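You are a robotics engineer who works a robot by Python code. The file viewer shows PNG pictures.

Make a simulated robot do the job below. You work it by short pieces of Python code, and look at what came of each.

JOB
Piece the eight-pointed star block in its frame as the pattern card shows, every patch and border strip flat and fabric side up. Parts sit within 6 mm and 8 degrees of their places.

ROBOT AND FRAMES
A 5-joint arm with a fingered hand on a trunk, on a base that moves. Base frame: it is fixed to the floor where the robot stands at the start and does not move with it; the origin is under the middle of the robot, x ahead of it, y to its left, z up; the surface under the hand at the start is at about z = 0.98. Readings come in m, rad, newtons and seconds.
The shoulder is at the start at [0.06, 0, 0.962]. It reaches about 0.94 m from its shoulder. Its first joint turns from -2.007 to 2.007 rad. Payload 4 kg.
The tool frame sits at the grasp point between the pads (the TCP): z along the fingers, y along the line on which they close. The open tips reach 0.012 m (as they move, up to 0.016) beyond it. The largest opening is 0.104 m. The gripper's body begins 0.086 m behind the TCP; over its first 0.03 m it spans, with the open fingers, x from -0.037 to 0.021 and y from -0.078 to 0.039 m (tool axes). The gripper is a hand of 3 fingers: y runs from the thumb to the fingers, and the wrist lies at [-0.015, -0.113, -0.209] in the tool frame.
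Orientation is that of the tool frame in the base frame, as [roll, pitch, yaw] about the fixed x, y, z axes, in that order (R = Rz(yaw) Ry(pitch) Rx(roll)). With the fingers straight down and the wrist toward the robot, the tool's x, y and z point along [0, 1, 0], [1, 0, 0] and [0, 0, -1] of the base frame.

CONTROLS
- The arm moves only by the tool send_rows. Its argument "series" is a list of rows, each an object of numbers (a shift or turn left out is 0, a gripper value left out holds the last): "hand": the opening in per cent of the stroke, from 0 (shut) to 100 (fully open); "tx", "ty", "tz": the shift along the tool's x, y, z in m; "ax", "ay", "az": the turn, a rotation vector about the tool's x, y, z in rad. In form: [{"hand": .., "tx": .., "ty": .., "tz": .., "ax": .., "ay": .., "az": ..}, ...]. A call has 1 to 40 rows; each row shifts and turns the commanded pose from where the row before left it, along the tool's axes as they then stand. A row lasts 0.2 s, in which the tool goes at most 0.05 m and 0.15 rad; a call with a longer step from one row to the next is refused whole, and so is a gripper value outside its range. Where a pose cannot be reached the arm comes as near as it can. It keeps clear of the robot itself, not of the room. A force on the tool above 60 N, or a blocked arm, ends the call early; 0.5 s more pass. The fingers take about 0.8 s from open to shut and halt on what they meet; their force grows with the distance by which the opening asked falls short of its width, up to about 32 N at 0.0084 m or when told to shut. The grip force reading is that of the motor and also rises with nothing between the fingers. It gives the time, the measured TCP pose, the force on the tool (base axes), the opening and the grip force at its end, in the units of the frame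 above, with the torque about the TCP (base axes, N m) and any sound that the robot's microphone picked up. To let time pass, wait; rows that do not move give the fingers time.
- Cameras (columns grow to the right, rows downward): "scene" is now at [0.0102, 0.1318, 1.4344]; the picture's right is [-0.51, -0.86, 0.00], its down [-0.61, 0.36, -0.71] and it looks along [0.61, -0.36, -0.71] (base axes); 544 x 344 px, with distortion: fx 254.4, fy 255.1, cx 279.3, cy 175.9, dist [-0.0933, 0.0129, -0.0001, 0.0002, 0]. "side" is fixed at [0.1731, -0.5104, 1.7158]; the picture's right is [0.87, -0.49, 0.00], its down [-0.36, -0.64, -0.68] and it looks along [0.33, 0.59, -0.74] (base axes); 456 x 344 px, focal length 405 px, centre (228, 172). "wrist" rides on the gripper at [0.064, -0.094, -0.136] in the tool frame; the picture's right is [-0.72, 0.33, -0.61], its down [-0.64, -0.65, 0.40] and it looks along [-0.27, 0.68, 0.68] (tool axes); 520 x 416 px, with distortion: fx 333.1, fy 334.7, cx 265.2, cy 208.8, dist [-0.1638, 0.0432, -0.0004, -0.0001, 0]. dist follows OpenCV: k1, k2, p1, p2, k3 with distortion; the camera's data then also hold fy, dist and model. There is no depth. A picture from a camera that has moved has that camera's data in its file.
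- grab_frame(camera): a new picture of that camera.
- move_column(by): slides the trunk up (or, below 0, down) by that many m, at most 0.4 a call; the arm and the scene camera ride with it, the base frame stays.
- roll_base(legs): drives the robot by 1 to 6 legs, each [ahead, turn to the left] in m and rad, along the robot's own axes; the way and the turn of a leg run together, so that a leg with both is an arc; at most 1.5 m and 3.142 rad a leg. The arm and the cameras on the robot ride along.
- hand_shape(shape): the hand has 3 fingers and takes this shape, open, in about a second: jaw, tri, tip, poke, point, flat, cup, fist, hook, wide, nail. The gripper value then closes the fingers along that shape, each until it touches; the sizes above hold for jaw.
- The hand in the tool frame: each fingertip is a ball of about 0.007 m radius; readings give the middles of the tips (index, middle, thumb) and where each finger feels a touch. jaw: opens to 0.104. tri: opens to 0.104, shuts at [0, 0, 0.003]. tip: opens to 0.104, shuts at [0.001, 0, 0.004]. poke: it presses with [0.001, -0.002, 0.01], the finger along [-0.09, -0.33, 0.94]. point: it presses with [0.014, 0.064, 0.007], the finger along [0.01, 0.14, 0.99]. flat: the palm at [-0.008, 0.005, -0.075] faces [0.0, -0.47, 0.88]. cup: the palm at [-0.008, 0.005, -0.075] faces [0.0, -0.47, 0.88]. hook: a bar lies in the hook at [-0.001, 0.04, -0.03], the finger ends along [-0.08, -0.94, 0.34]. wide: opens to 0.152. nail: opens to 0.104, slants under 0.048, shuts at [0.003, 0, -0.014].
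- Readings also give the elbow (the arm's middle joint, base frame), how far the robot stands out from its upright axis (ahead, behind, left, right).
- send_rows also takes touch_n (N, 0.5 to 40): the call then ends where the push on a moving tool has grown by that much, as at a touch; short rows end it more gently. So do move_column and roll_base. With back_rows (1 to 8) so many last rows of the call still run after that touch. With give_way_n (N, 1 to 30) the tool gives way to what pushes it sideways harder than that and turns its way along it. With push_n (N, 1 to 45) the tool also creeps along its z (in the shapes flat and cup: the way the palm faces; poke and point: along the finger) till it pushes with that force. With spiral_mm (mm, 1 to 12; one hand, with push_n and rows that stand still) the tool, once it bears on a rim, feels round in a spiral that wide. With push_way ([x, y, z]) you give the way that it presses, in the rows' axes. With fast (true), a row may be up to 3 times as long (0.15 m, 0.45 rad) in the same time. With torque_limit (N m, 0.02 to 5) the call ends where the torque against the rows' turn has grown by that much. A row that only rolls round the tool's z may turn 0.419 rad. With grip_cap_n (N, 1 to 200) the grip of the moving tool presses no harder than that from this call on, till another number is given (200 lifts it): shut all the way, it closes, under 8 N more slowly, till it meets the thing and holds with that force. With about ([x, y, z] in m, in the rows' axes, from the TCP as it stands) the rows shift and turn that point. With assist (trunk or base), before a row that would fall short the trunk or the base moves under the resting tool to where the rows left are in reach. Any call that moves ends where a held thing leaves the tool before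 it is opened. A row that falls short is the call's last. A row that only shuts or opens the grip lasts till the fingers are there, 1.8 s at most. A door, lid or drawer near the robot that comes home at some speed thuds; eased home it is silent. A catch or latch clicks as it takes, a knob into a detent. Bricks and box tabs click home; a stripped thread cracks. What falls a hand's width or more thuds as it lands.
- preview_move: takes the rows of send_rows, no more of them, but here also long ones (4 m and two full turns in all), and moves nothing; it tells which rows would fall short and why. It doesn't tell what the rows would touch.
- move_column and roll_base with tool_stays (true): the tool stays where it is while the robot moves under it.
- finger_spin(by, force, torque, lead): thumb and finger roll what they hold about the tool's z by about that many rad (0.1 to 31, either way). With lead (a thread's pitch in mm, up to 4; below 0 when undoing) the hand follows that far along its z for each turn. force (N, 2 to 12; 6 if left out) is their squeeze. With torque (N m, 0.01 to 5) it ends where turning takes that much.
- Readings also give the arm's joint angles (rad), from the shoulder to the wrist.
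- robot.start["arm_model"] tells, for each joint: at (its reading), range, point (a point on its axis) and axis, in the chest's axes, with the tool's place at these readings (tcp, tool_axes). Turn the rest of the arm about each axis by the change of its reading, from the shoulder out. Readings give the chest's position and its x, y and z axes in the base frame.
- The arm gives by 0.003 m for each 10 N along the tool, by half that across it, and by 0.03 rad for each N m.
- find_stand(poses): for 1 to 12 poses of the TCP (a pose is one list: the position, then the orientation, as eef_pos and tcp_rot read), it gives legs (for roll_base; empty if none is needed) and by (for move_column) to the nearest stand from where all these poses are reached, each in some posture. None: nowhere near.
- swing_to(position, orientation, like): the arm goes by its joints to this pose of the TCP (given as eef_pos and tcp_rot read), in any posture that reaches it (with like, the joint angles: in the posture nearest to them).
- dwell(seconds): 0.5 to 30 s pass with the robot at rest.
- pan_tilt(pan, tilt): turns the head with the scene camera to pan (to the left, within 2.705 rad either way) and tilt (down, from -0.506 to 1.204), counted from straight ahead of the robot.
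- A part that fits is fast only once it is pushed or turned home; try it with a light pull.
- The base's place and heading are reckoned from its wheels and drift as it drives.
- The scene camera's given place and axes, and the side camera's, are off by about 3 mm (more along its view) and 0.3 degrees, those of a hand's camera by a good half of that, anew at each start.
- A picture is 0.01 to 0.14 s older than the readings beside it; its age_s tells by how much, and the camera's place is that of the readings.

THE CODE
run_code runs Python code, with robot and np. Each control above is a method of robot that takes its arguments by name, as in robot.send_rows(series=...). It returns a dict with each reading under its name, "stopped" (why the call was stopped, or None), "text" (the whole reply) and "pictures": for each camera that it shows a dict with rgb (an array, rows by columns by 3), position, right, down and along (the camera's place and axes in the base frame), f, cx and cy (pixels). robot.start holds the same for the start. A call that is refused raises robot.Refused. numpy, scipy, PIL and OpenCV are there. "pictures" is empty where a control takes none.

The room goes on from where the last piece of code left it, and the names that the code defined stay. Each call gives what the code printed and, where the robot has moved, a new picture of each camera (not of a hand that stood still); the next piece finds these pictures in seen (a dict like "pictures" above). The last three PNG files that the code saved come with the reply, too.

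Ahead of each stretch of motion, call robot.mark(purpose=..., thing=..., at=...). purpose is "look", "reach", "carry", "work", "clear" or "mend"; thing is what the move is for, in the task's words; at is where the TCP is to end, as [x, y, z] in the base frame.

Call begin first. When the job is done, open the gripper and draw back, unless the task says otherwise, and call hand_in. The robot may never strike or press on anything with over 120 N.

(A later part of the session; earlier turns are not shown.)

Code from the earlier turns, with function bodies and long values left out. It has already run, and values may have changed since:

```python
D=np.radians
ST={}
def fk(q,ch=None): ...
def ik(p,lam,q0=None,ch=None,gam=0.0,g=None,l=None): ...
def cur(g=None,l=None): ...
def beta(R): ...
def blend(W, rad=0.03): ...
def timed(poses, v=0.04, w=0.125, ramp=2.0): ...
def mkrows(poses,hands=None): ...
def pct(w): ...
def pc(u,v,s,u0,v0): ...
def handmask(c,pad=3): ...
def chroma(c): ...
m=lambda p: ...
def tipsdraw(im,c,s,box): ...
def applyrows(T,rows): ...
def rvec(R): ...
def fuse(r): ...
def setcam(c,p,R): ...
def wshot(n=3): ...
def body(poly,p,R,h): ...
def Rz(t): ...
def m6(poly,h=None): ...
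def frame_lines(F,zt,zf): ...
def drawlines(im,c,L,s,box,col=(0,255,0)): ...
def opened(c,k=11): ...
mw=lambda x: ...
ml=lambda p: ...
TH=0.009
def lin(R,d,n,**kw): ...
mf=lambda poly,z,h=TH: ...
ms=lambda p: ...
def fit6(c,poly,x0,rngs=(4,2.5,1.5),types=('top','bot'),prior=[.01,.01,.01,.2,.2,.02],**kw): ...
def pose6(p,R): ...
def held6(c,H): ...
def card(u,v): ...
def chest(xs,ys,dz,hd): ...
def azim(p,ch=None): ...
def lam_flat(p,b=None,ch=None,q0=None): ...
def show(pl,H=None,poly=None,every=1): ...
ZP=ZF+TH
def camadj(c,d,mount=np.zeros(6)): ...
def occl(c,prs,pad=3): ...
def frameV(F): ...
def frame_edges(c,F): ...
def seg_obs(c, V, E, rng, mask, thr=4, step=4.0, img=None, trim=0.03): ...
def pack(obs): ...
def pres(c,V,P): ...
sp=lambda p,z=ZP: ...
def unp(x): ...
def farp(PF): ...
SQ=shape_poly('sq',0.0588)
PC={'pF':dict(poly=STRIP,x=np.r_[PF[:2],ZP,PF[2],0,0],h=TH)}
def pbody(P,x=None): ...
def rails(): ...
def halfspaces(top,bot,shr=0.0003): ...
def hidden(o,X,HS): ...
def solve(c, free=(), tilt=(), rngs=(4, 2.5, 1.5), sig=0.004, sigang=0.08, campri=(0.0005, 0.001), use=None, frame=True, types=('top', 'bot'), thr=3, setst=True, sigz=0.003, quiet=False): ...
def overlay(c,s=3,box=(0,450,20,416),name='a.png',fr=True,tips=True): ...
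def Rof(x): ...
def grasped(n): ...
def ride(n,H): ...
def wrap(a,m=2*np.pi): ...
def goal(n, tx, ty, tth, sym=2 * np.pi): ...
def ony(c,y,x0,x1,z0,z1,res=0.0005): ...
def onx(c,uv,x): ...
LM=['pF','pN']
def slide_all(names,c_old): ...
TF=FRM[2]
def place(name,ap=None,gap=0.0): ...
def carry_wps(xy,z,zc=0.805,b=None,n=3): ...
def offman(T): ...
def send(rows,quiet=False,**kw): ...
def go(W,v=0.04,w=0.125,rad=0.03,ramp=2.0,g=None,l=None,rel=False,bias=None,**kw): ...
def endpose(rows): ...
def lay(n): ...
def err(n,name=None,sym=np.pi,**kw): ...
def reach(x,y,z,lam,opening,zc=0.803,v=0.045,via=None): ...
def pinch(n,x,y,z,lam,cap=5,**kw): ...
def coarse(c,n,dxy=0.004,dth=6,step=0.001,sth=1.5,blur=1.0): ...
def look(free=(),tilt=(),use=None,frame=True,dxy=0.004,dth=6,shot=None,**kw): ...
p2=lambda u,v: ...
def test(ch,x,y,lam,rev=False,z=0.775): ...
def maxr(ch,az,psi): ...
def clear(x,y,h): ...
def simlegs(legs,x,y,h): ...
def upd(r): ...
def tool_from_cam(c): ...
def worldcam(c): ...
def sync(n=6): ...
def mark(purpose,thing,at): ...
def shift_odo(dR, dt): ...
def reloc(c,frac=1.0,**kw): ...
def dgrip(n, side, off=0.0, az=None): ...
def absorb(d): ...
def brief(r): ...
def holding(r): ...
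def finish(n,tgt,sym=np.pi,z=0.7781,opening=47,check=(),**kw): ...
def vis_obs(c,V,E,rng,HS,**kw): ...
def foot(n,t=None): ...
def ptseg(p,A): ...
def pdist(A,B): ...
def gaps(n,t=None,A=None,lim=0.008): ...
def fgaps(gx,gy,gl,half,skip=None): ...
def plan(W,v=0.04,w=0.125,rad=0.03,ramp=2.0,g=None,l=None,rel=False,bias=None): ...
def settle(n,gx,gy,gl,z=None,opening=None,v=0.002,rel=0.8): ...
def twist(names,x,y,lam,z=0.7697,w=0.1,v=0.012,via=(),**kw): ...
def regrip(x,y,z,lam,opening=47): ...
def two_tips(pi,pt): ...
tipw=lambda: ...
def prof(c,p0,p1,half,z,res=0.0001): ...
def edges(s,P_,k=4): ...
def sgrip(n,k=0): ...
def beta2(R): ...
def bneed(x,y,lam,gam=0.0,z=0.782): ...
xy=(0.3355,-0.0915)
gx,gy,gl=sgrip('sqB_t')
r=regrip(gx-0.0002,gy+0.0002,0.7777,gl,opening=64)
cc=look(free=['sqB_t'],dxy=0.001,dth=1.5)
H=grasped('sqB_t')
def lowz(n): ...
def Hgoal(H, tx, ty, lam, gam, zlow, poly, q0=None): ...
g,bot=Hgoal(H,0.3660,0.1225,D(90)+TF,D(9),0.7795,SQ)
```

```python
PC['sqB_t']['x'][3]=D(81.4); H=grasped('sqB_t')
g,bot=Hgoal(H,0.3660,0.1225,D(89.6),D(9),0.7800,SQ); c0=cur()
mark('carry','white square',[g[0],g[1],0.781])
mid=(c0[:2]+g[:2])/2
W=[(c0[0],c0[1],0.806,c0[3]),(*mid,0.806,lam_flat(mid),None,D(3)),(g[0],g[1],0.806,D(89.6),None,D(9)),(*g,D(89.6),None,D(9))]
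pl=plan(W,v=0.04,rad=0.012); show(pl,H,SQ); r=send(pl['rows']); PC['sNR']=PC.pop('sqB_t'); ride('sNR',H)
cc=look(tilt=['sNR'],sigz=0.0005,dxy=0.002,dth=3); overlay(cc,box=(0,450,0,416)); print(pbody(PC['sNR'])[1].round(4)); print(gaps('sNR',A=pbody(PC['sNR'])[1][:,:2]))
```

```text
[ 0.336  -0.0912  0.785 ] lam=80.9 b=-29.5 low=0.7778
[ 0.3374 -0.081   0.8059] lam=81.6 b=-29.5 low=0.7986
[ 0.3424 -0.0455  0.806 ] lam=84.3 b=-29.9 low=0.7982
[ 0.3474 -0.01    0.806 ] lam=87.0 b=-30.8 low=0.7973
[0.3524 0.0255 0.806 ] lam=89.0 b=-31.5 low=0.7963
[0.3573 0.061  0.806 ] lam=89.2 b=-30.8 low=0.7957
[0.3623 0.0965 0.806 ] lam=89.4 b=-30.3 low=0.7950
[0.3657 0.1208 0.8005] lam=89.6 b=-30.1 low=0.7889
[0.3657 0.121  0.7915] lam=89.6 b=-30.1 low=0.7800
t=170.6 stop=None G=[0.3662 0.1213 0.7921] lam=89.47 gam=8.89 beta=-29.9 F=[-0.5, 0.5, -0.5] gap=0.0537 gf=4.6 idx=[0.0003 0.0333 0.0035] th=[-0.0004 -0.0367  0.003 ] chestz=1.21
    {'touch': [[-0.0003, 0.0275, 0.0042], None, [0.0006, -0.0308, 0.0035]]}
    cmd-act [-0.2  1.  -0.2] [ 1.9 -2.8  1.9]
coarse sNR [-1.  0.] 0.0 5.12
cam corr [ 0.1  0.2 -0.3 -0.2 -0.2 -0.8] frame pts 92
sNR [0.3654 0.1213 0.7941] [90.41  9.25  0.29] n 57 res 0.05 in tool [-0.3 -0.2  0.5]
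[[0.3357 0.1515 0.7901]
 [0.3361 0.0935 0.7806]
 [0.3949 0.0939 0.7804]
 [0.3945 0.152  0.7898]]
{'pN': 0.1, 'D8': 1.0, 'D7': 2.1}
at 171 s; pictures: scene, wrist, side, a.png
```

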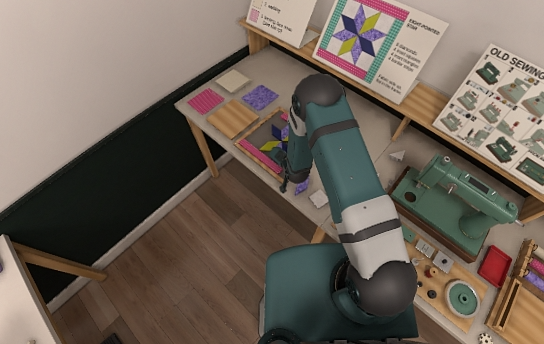

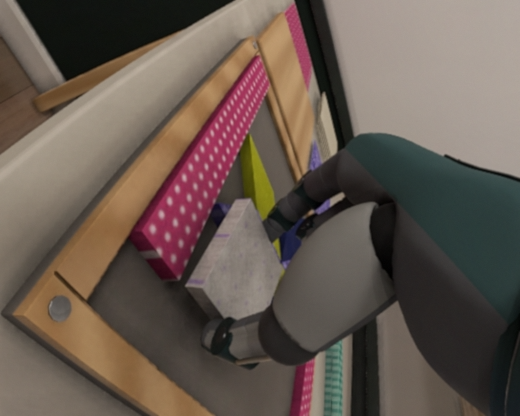

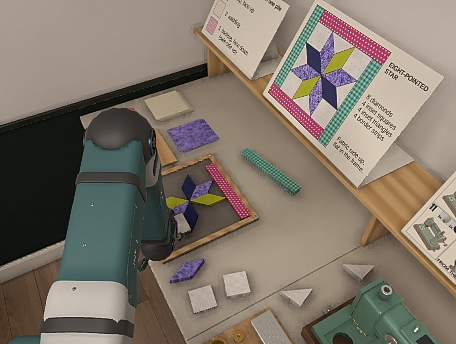

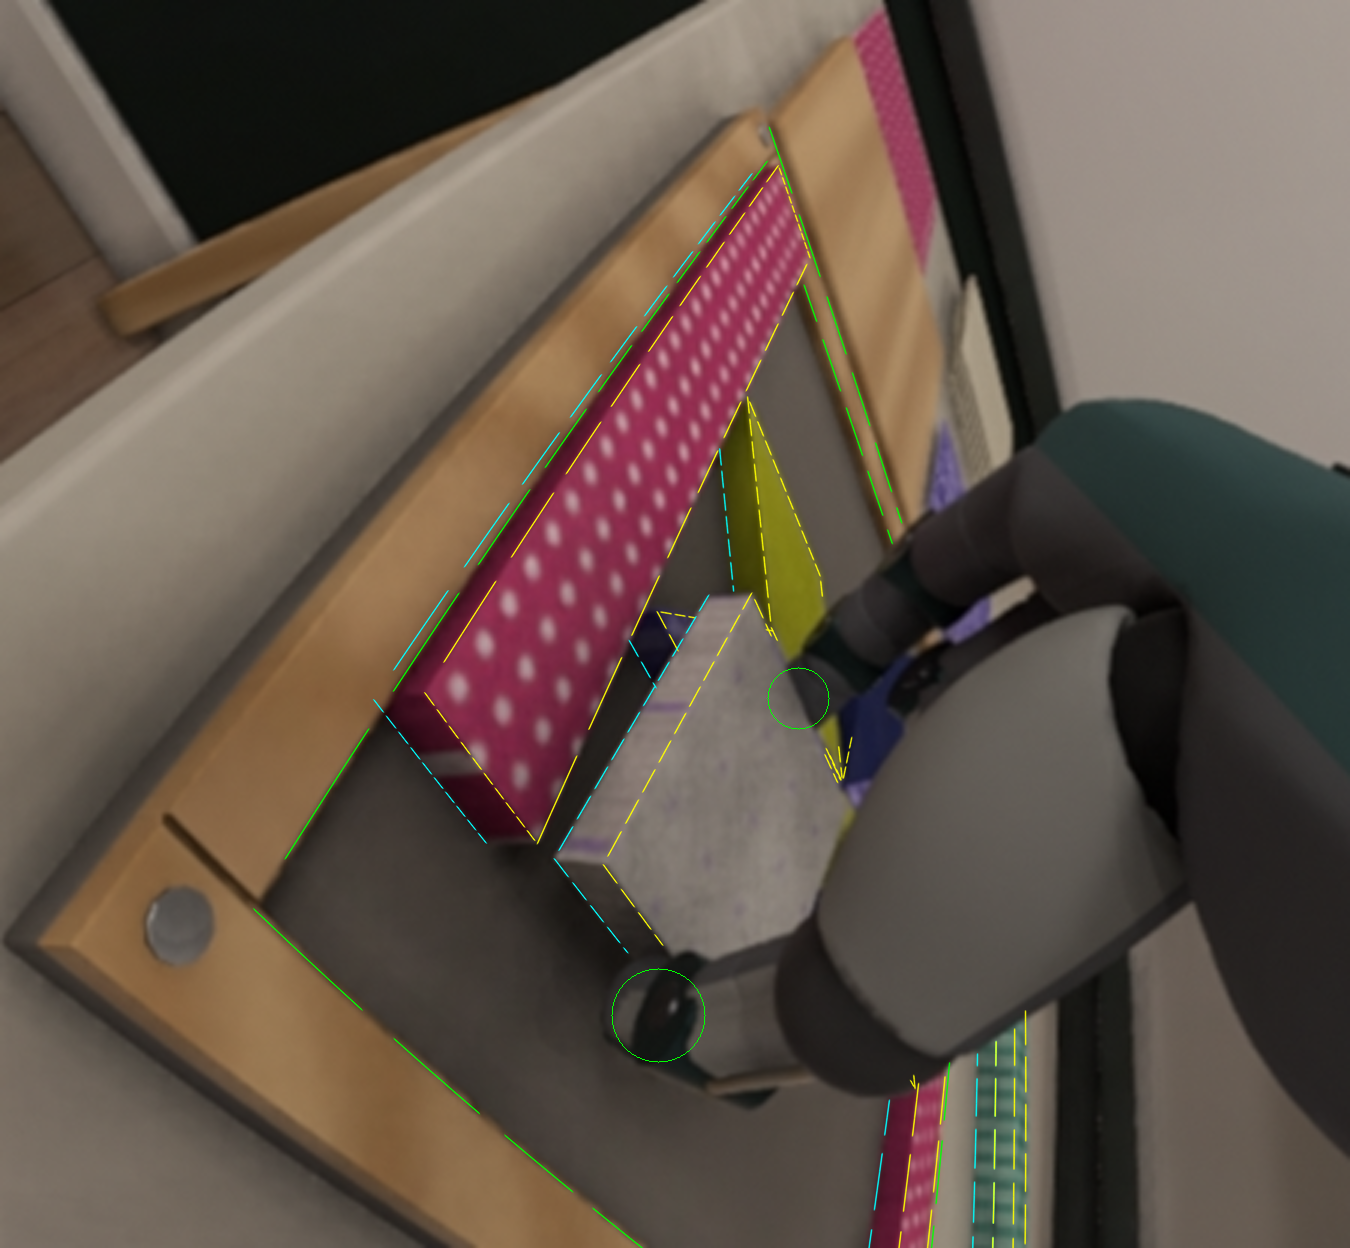

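```python
H=grasped('sNR'); c0=cur()
r=go([(c0[0]+0.0005,c0[1],c0[2]-0.002,c0[3]-D(0.6),None,D(9)),(c0[0]+0.0005,c0[1],c0[2]-0.007,c0[3]-D(0.6),None,D(9))],v=0.003,rad=0.001,ramp=1,rel=1.0)
ride('sNR',H)
cc=look(tilt=['sNR'],sigz=0.0005,dxy=0); overlay(cc,s=4,box=(100,340,150,400)); print(pbody(PC['sNR'])[1].round(4)); print(gaps('sNR',A=pbody(PC['sNR'])[1][:,:2]))
```

```text
t=171.9 stop=None G=[0.3666 0.1211 0.7849] lam=88.93 gam=9.29 beta=-29.6 F=[0.2, -0.4, -0.5] gap=0.0537 gf=5.0 idx=[0.0003 0.0333 0.0035] th=[-0.0004 -0.0367  0.003 ] chestz=1.21
    {'touch': [[-0.0002, 0.0284, 0.0044], None, [0.0, -0.0297, 0.003]]}
    cmd-act [-0.1  1.1  0. ] [-2.9  2.6  1.6]
cam corr [ 0.2 -0.1 -0.4  0.1 -0.3 -0.3] frame pts 92
sNR [0.3655 0.1206 0.7873] [90.05  9.37  0.59] n 49 res 0.06 in tool [-0.2 -0.4  0. ]
[[0.336  0.151  0.7835]
 [0.336  0.093  0.7739]
 [0.3948 0.0931 0.7733]
 [0.3948 0.1511 0.7829]]
{'pN': 0.4, 'D8': 1.1, 'D7': 2.8}
at 172 s; pictures: scene, wrist, side, a.png
```

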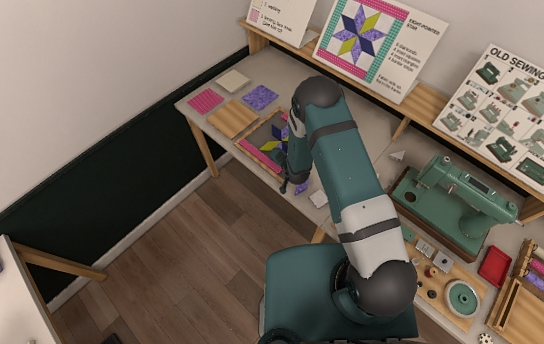

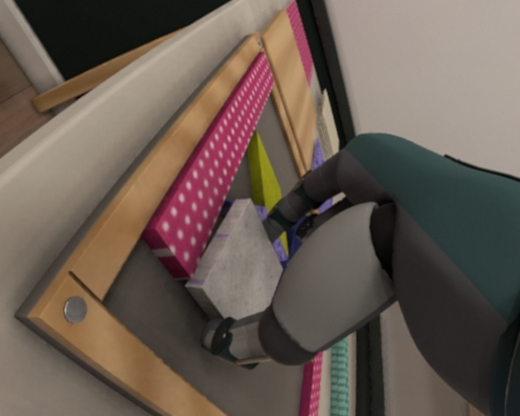

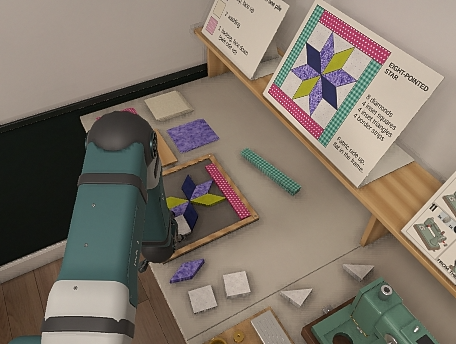

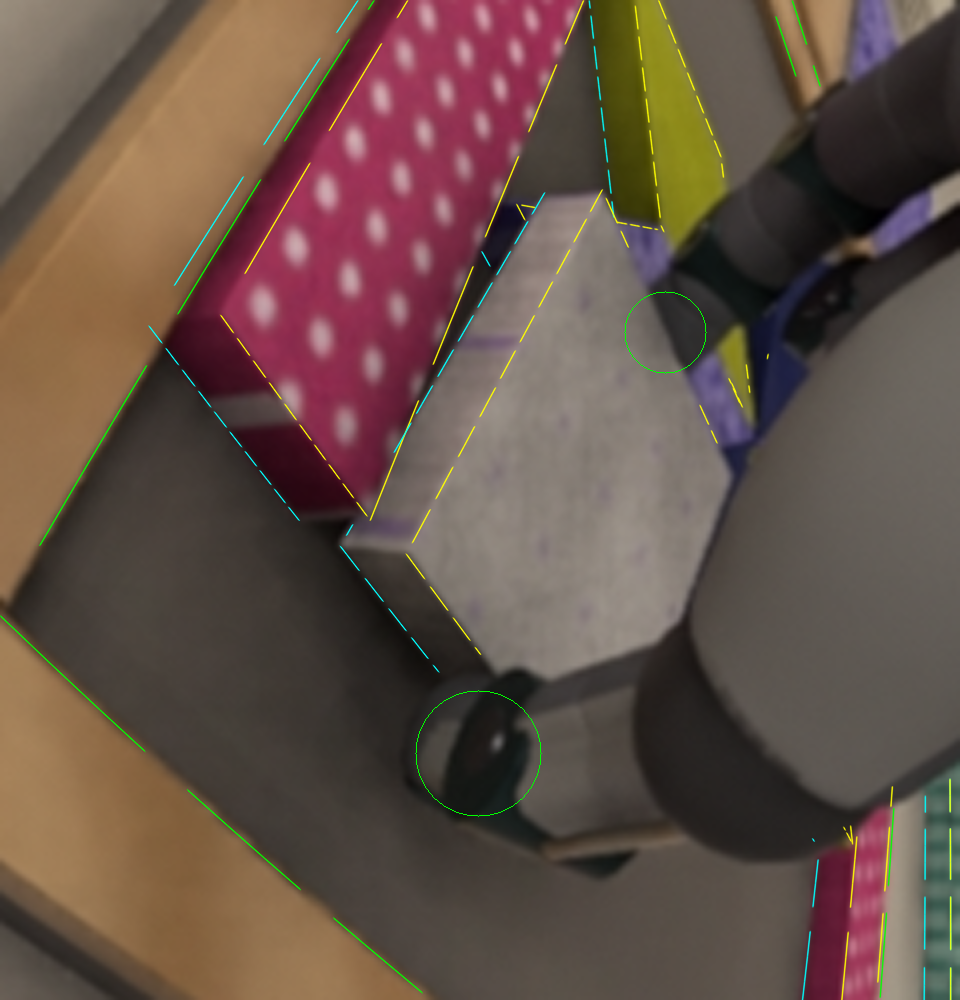

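```python
c0=cur()
rows=plan([(c0[0]+0.0001,c0[1]+0.0003,c0[2]-0.0042,c0[3],None,D(10))],v=0.003,ramp=1,rel=1.0)['rows']
r=send(rows+[{},{'hand':61}])
PC['sNR']['x'][:]=[0.3655,0.1228,ZP,D(90),0,0]
cc=look(free=['sNR'],dxy=0.002,dth=1.5); overlay(cc,s=4,box=(100,340,150,400)); print(gaps('sNR'),tipw().round(4))
```

```text
t=174.0 stop=None G=[0.3673 0.1226 0.7822] lam=89.16 gam=9.55 beta=-30.1 F=[0.1, 0.8, 5.3] gap=0.0619 gf=0.0 idx=[-0.0005  0.0379  0.0038] th=[-0.0035 -0.0394  0.0026] chestz=1.21
    {'mean force': [-1.28, 1.05, 4.57], 'touch': [None, None, [0.0009, -0.0438, 0.0111]]}
    cmd-act [-0.8 -0.1 -1.4] [ 4.9  5.8 -1.8]
coarse sNR [2. 2.] 0.0 4.52
cam corr [ 0.3 -0.8 -0.1  0.4  0.  -1.1] frame pts 91
sNR [0.3673 0.1241 0.777 ] [90.93  0.    0.  ] n 52 res 0.12 in tool [3.  1.  7.5]
{'pN': 1.8, 'D8': -1.2, 'D7': 0.1} [[0.369  0.1597 0.788 ]
 [0.3453 0.1113 0.8371]
 [0.3698 0.083  0.7776]]
at 174 s; pictures: scene, wrist, side, a.png
```

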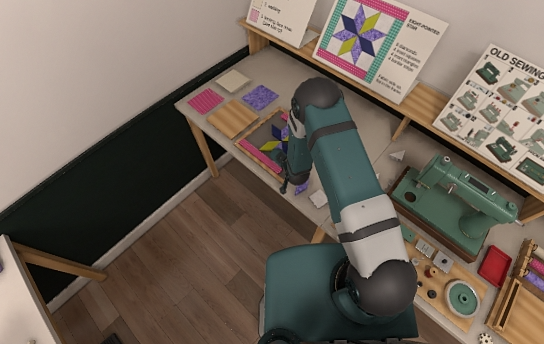

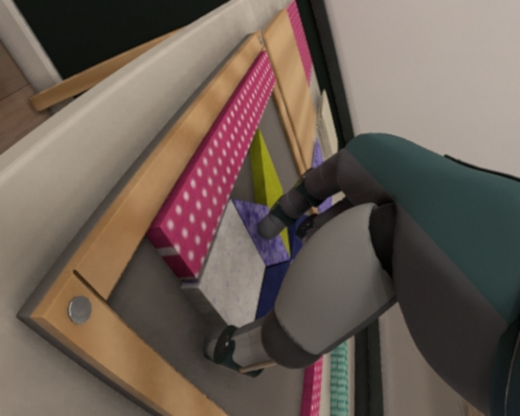

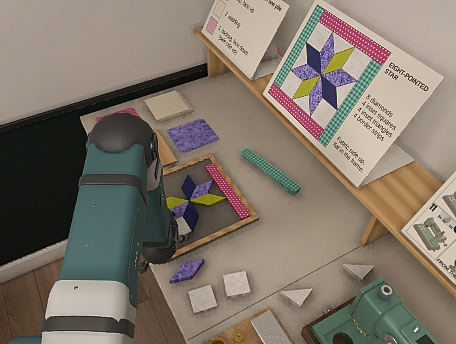

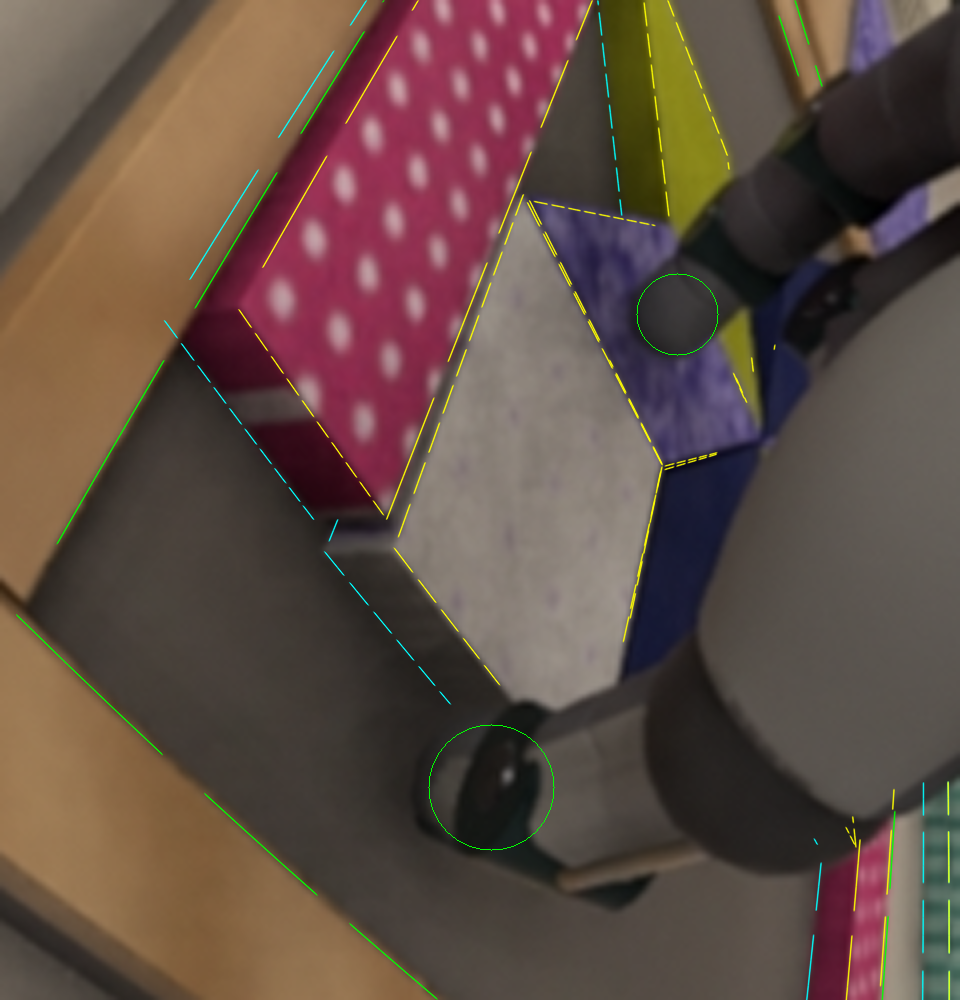

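```python
PC['sNR']['x'][[0,1,3]]=[0.3668,0.1243,D(90.5)]; LM.append('sNR')
PC['sqB_l']['x'][[0,1,3]]=[0.3366,-0.0918,D(81.2)]
gx,gy,gl=sgrip('sqB_l'); c0=cur()
mark('reach','second white square',[gx,gy,0.771])
W=[(c0[0],c0[1],0.806,c0[3],None,D(8)),(gx,gy,0.803,gl,70),(gx,gy,0.7745,gl)]
r=go(W,v=0.045,rad=0.016)
cc=look(free=['sqB_l'],dxy=0.002,dth=3); overlay(cc,s=3,box=(60,400,60,416))
```

```text
t=176.0 stop=None G=[ 0.3361 -0.0922  0.7729] lam=81.31 gam=-0.15 beta=-30.1 F=[0.4, 0.5, -0.7] gap=0.0727 gf=0.1 idx=[0.0002 0.0435 0.0035] th=[ 0.     -0.0453  0.0027] chestz=1.21
    cmd-act [0.7 1.6 2. ] [ 2.9  1.8 -1.9]
coarse sqB_l [ 0. -1.] -1.5 2.89
cam corr [ 0.1  0.5 -0.4 -1.6  0.5 -0.2] frame pts 52
sqB_l [ 0.3357 -0.0932  0.769 ] [79.25  0.    0.  ] n 85 res 0.14 in tool [ 2.  -1.9  5.9]
at 176 s; pictures: scene, wrist, side, a.png
```

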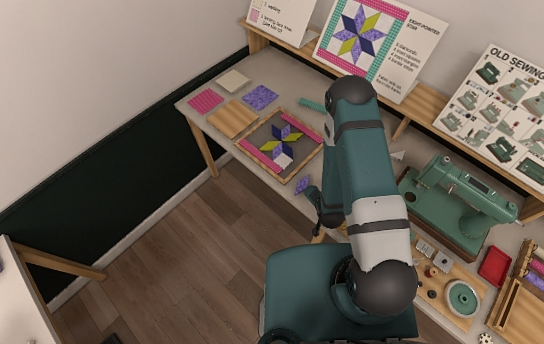

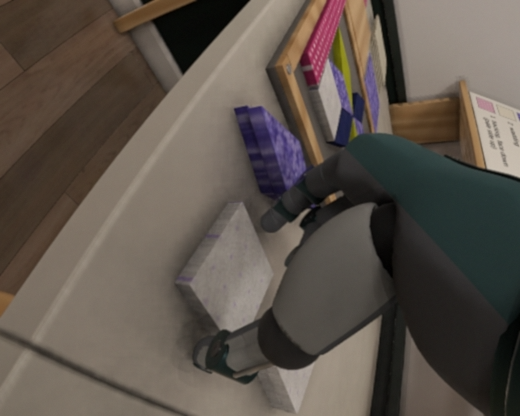

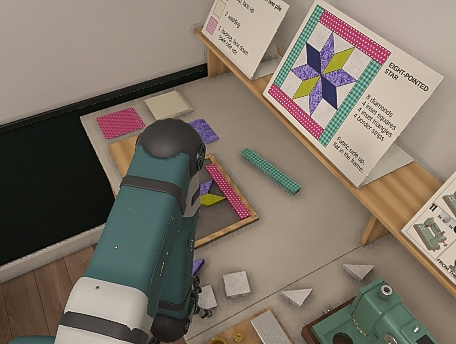

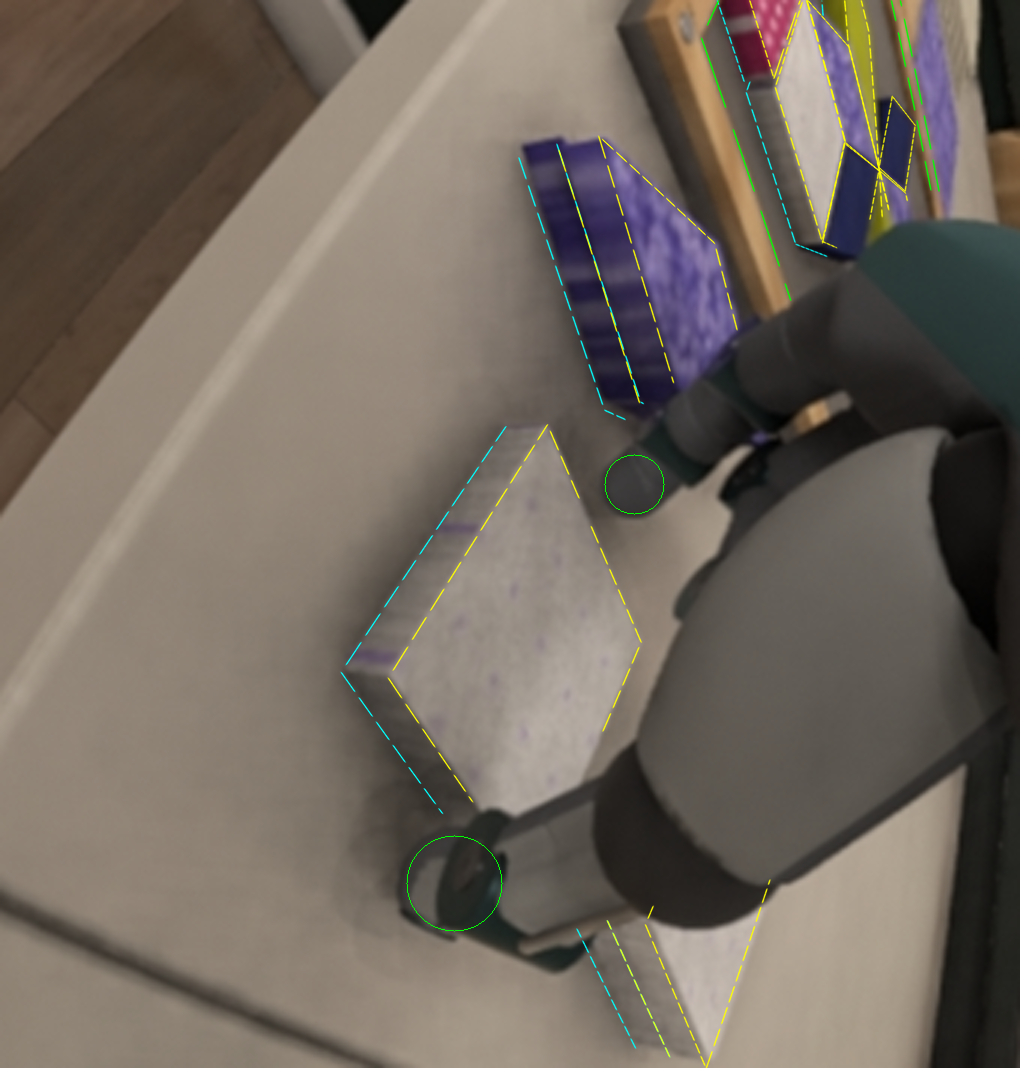

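```python
gx,gy,gl=sgrip('sqB_l')
r=pinch('sqB_l',gx,gy,0.7699,gl); assert holding(r)
p=place('sFL'); b=bneed(p[0]+0.001,p[1]+0.002,D(89.7),D(-10)); c0=cur(); gl=lam_flat(c0[:2],b); print(b,np.degrees(gl))
mark('work','second white square',[c0[0],c0[1],0.7698])
r=twist(['sqB_l'],c0[0],c0[1],gl,z=min(c0[2],0.7698))
cc=look(free=['sqB_l'],dxy=0.002,dth=3); H=grasped('sqB_l'); overlay(cc,s=3,box=(60,400,60,416))
```

```text
t=177.7 stop=None G=[ 0.3352 -0.0936  0.7703] lam=79.23 gam=-0.14 beta=-28.0 F=[-0.5, 0.4, 0.4] gap=0.0547 gf=5.0 idx=[-0.0006  0.0344  0.0041] th=[-0.0003 -0.0351  0.0031] chestz=1.21
    {'touch': [[0.0006, 0.03, 0.0042], None, [0.001, -0.0291, 0.0038]]}
    cmd-act [0.9 1.5 1. ] [ 4.9  1.2 -0.5]
-22.444496118272955 73.52467165277605
t=178.6 stop=None G=[ 0.335  -0.0924  0.7703] lam=73.74 gam=0.02 beta=-22.6 F=[0.2, -0.6, 1.0] gap=0.0549 gf=5.2 idx=[0.0004 0.0337 0.0045] th=[-0.0011 -0.0352  0.0028] chestz=1.21
    {'touch': [[0.0003, 0.0293, 0.0037], None, [-0.0001, -0.0292, 0.004]]}
    cmd-act [0.7 0.2 0.2] [ 3.1  4.1 -4. ]
coarse sqB_l [0. 0.] 1.5 2.69
cam corr [ 0.2  0.5 -0.3 -0.3  0.5 -0.2] frame pts 53
sqB_l [ 0.3353 -0.0918  0.769 ] [74.97  0.    0.  ] n 55 res 0.12 in tool [ 0.3 -0.3  3.9]
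at 179 s; pictures: scene, wrist, side, a.png
```

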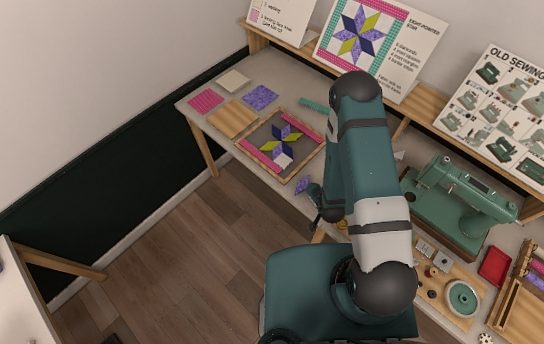

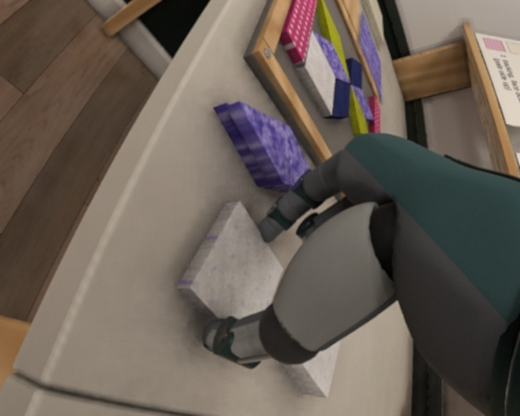

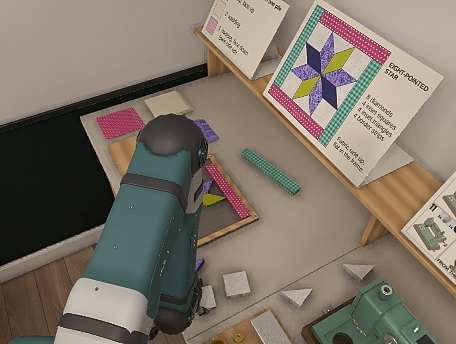

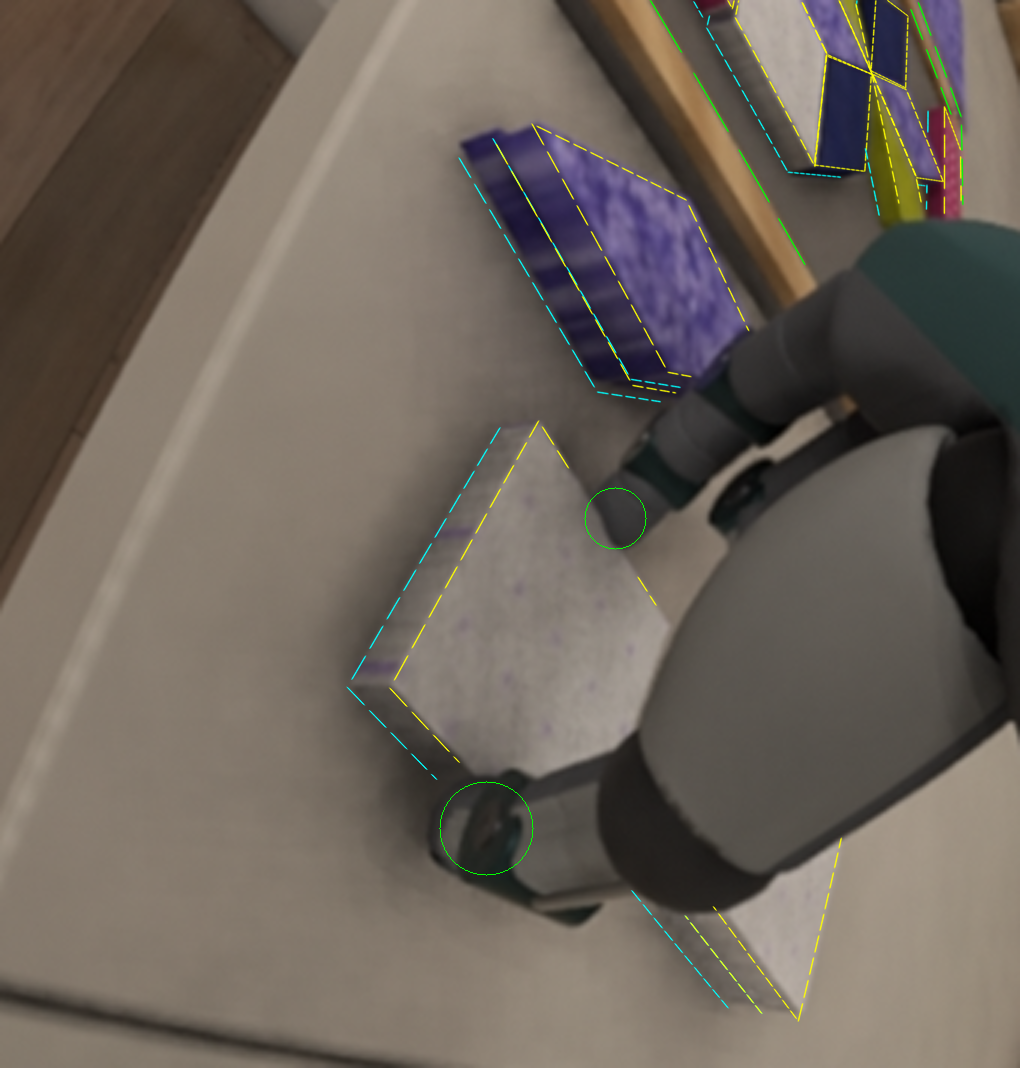

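```python
g,bot=Hgoal(H,0.5106,0.2683,D(88.7),D(-10),0.7800,SQ); c0=cur(); print(g,bot.round(4))
mark('carry','second white square',[g[0],g[1],0.782])
mid=(c0[:2]+g[:2])/2
W=[(c0[0],c0[1],0.804,c0[3]),(*mid,0.806,lam_flat(mid),None,D(-3)),(g[0],g[1],0.806,D(88.7),None,D(-10)),(*g,D(88.7),None,D(-10))]
pl=plan(W,v=0.04,rad=0.012); show(pl,H,SQ,2); r=send(pl['rows']); PC['sFL']=PC.pop('sqB_l'); PC['sFL']['types']=('top','bot'); ride('sFL',H)
cc=look(tilt=['sFL'],sigz=0.0005,dxy=0.002,dth=3); overlay(cc,box=(0,450,0,416)); print(pbody(PC['sFL'])[1].round(4)); print(gaps('sFL',A=pbody(PC['sFL'])[1][:,:2]))
```

```text
[0.51077126 0.26989063 0.79553814] [[0.4812 0.2974 0.7813]
 [0.4812 0.2395 0.7915]
 [0.54   0.2392 0.7902]
 [0.54   0.2971 0.78  ]]
[ 0.3352 -0.0919  0.7799] lam=73.7 b=-22.5 low=0.7699
[ 0.3572 -0.0466  0.8045] lam=75.3 b=-21.6 low=0.7937
[0.3921 0.0253 0.8053] lam=77.9 b=-21.1 low=0.7936
[0.4269 0.0971 0.806 ] lam=80.5 b=-21.1 low=0.7936
[0.4618 0.169  0.806 ] lam=83.9 b=-21.4 low=0.7922
[0.4967 0.2408 0.806 ] lam=87.3 b=-21.7 low=0.7910
[0.5108 0.2699 0.7955] lam=88.7 b=-21.9 low=0.7800
t=181.7 stop=None G=[0.5107 0.269  0.7961] lam=88.55 gam=-10.10 beta=-21.9 F=[0.9, 0.6, 0.6] gap=0.0539 gf=5.1 idx=[0.0004 0.0337 0.0045] th=[ 0.0018 -0.0351  0.0029] chestz=1.21
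    {'touch': [[-0.0004, 0.0288, 0.0039], None, [0.001, -0.0297, 0.0053]]}
    cmd-act [ 0.3  2.1 -0.2] [ 1.8 -0.2  2.6]
coarse sFL [0. 0.] -3.0 5.69
cam corr [ 0.7 -0.8  0.5 -0.9 -0.1 -0.7] frame pts 74
sFL [0.5106 0.2684 0.7954] [87.64 -8.61  5.09] n 58 res 0.05 in tool [ 1.2 -0.   3.9]
[[0.4816 0.2975 0.7844]
 [0.4795 0.2394 0.7934]
 [0.5381 0.2366 0.7886]
 [0.5401 0.2947 0.7796]]
{'pF': 1.7, 'D4': 0.2, 'D3': 0.2}
at 182 s; pictures: scene, wrist, side, a.png
```

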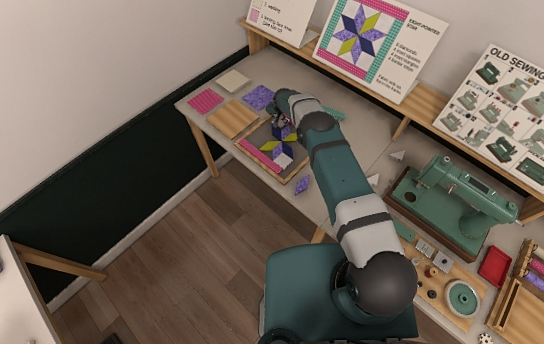

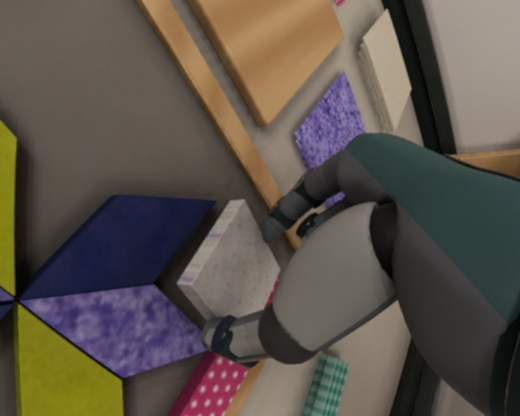

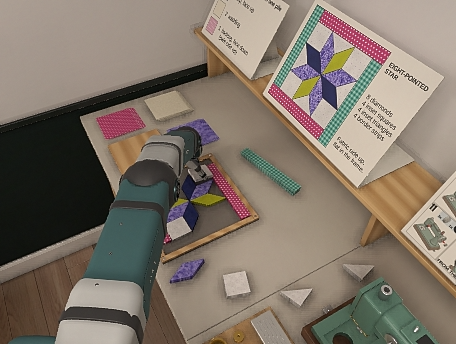

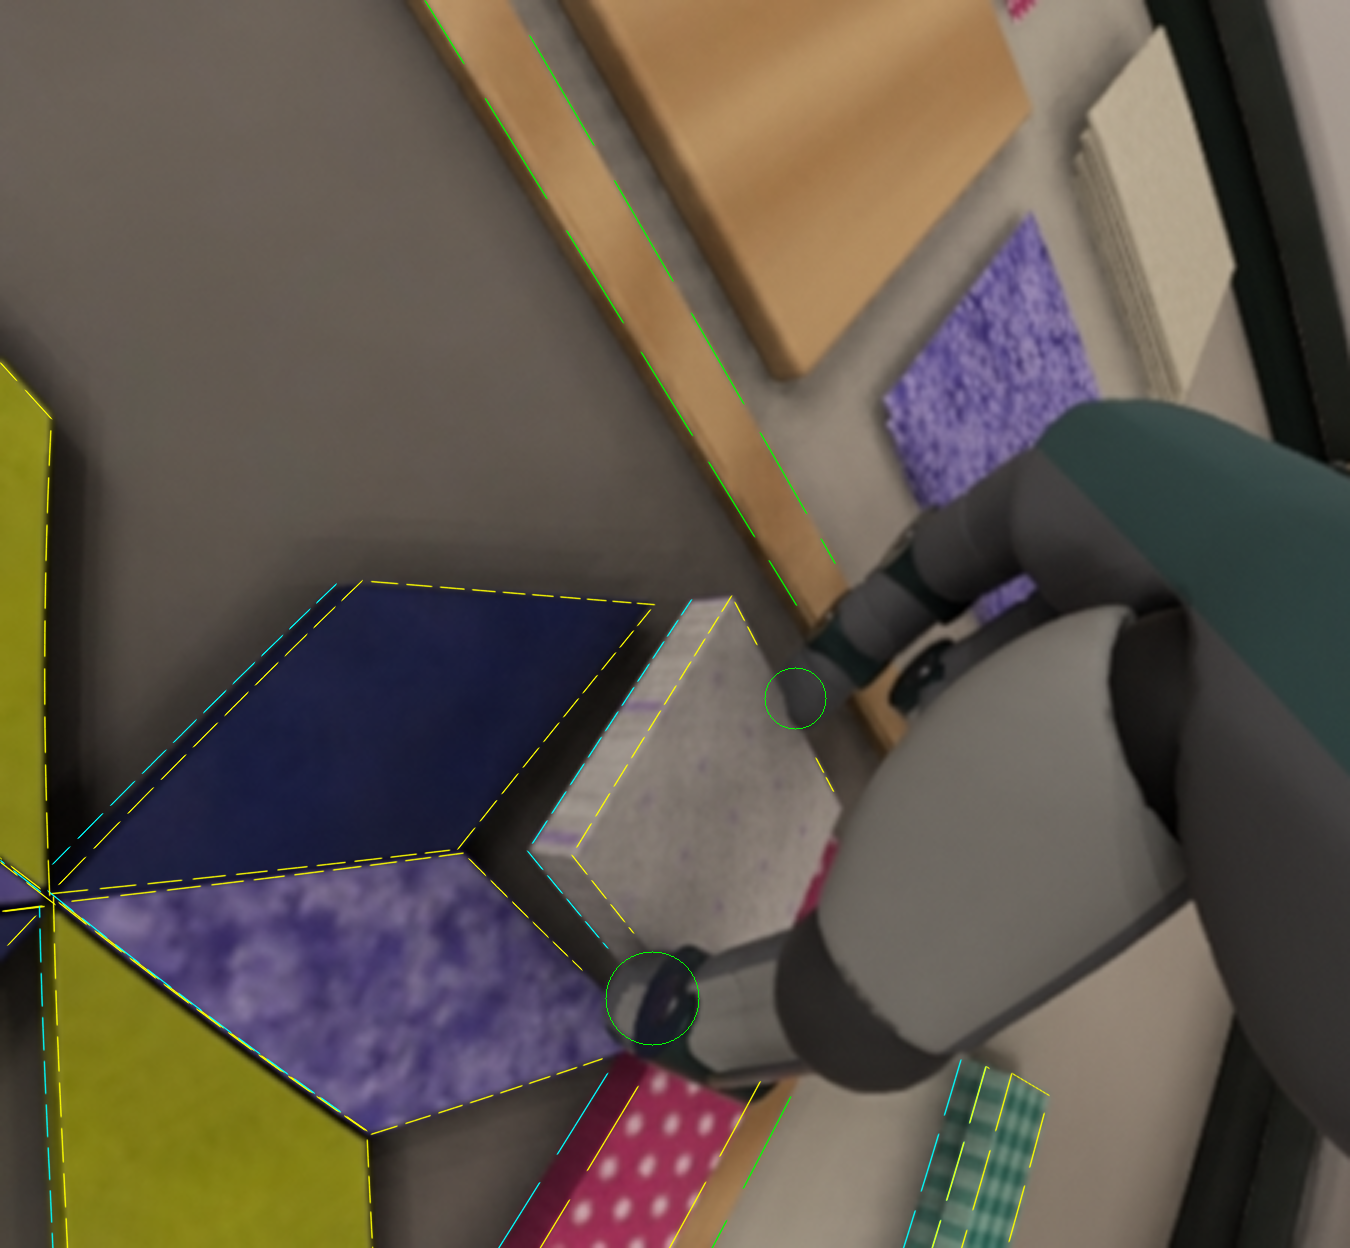

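```python
H=grasped('sFL'); c0=cur()
g,bot=Hgoal(H,0.5108,0.2684,D(90.3),D(-10.5),0.7690,SQ); print(g,bot.round(4),gaps('sFL',A=bot[:,:2]))
r=go([(g[0],g[1],c0[2]-0.002,D(90.3),None,D(-10.5)),(*g,D(90.3),None,D(-10.5))],v=0.004,w=0.04,rad=0.001,ramp=1,rel=1.0)
ride('sFL',H)
cc=look(tilt=['sFL'],sigz=0.0005,dxy=0.001,dth=1.5); overlay(cc,s=4,box=(100,340,150,400)); print(pbody(PC['sFL'])[1].round(4)); print(gaps('sFL',A=pbody(PC['sFL'])[1][:,:2]))
```

```text
[0.51211765 0.26966927 0.78568287] [[0.4816 0.2978 0.7727]
 [0.4814 0.2398 0.782 ]
 [0.54   0.239  0.7783]
 [0.5402 0.297  0.769 ]] {'pF': 1.1, 'D4': 1.2, 'D3': 2.6}
t=183.0 stop=None G=[0.5112 0.2716 0.7843] lam=90.40 gam=-10.53 beta=-23.1 F=[0.3, -0.3, 0.7] gap=0.0539 gf=4.8 idx=[0.0004 0.0337 0.0045] th=[ 0.0018 -0.0351  0.0029] chestz=1.21
    {'touch': [[0.0005, 0.0288, 0.004], None, [0.0016, -0.0293, 0.0052]]}
    cmd-act [0.5 0.9 0.6] [3.3 1.1 1.3]
coarse sFL [0. 0.] 0.0 5.49
cam corr [ 0.4 -0.5  0.9 -0.7 -0.5 -0.4] frame pts 68
sFL [0.5114 0.2716 0.7831] [89.91 -8.44  3.04] n 50 res 0.05 in tool [1.  0.5 4.8]
[[0.4815 0.2995 0.7714]
 [0.4816 0.2414 0.78  ]
 [0.5403 0.2411 0.7769]
 [0.5402 0.2992 0.7683]]
{'pF': 0.9, 'D4': 1.1, 'D3': 4.4}
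at 183 s; pictures: scene, wrist, side, a.png
```

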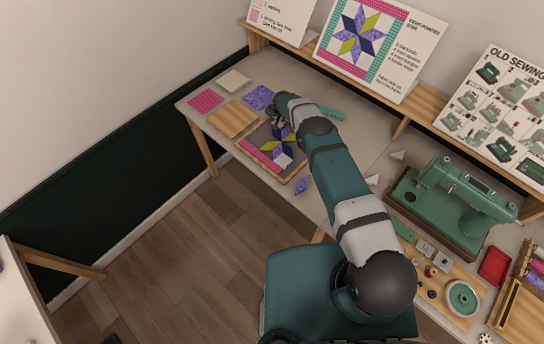

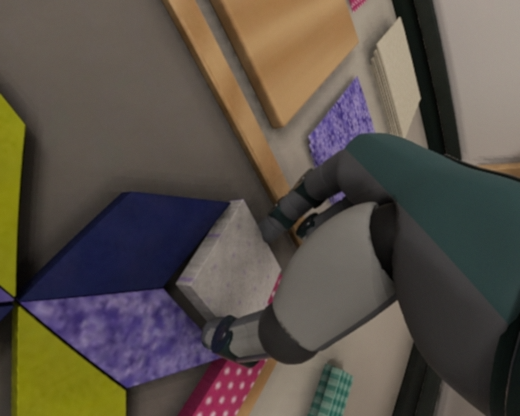

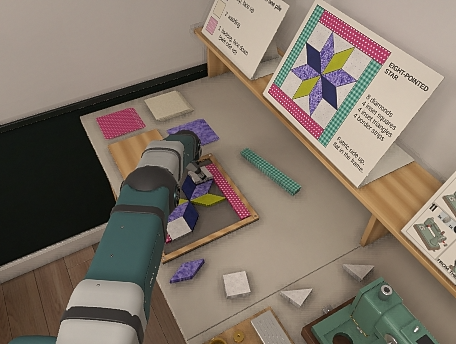

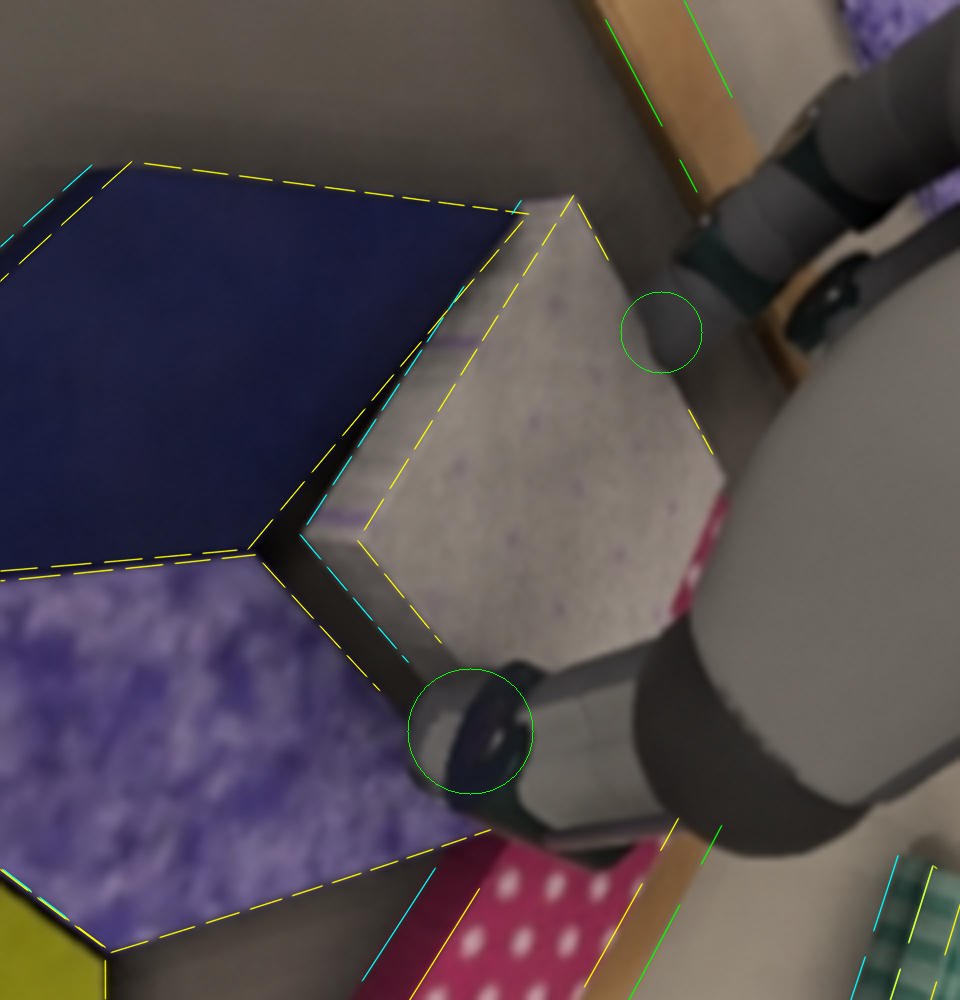

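```python
r=send([{'hand':61}])
PC['sFL']['x'][:]=[0.5108,0.2697,ZP,D(90),0,0]
cc=look(free=['sFL'],dxy=0.002,dth=1.5); overlay(cc,s=4,box=(100,340,150,400)); print(gaps('sFL'),tipw().round(4))
```

```text
t=184.3 stop=None G=[0.5114 0.2713 0.7837] lam=90.40 gam=-10.55 beta=-23.1 F=[-0.5, -1.0, 0.1] gap=0.0629 gf=0.1 idx=[0.0003 0.0393 0.0035] th=[ 0.     -0.0403  0.003 ] chestz=1.21
    {'mean force': [0.06, -0.09, -0.04]}
    cmd-act [0.4 1.2 1.3] [3.7 0.9 1.4]
coarse sFL [-1. -1.] 0.0 5.09
cam corr [ 0.6 -0.3  1.  -0.8 -0.4 -0.4] frame pts 68
sFL [0.512  0.2692 0.777 ] [90.94  0.    0.  ] n 46 res 0.31 in tool [ 3.  -0.8 10.3]
{'pF': -0.7, 'D4': 1.9, 'D3': 2.4} [[0.5116 0.3099 0.7768]
 [0.5007 0.276  0.8347]
 [0.5122 0.2318 0.792 ]]
at 184 s; pictures: scene, wrist, side, a.png
```

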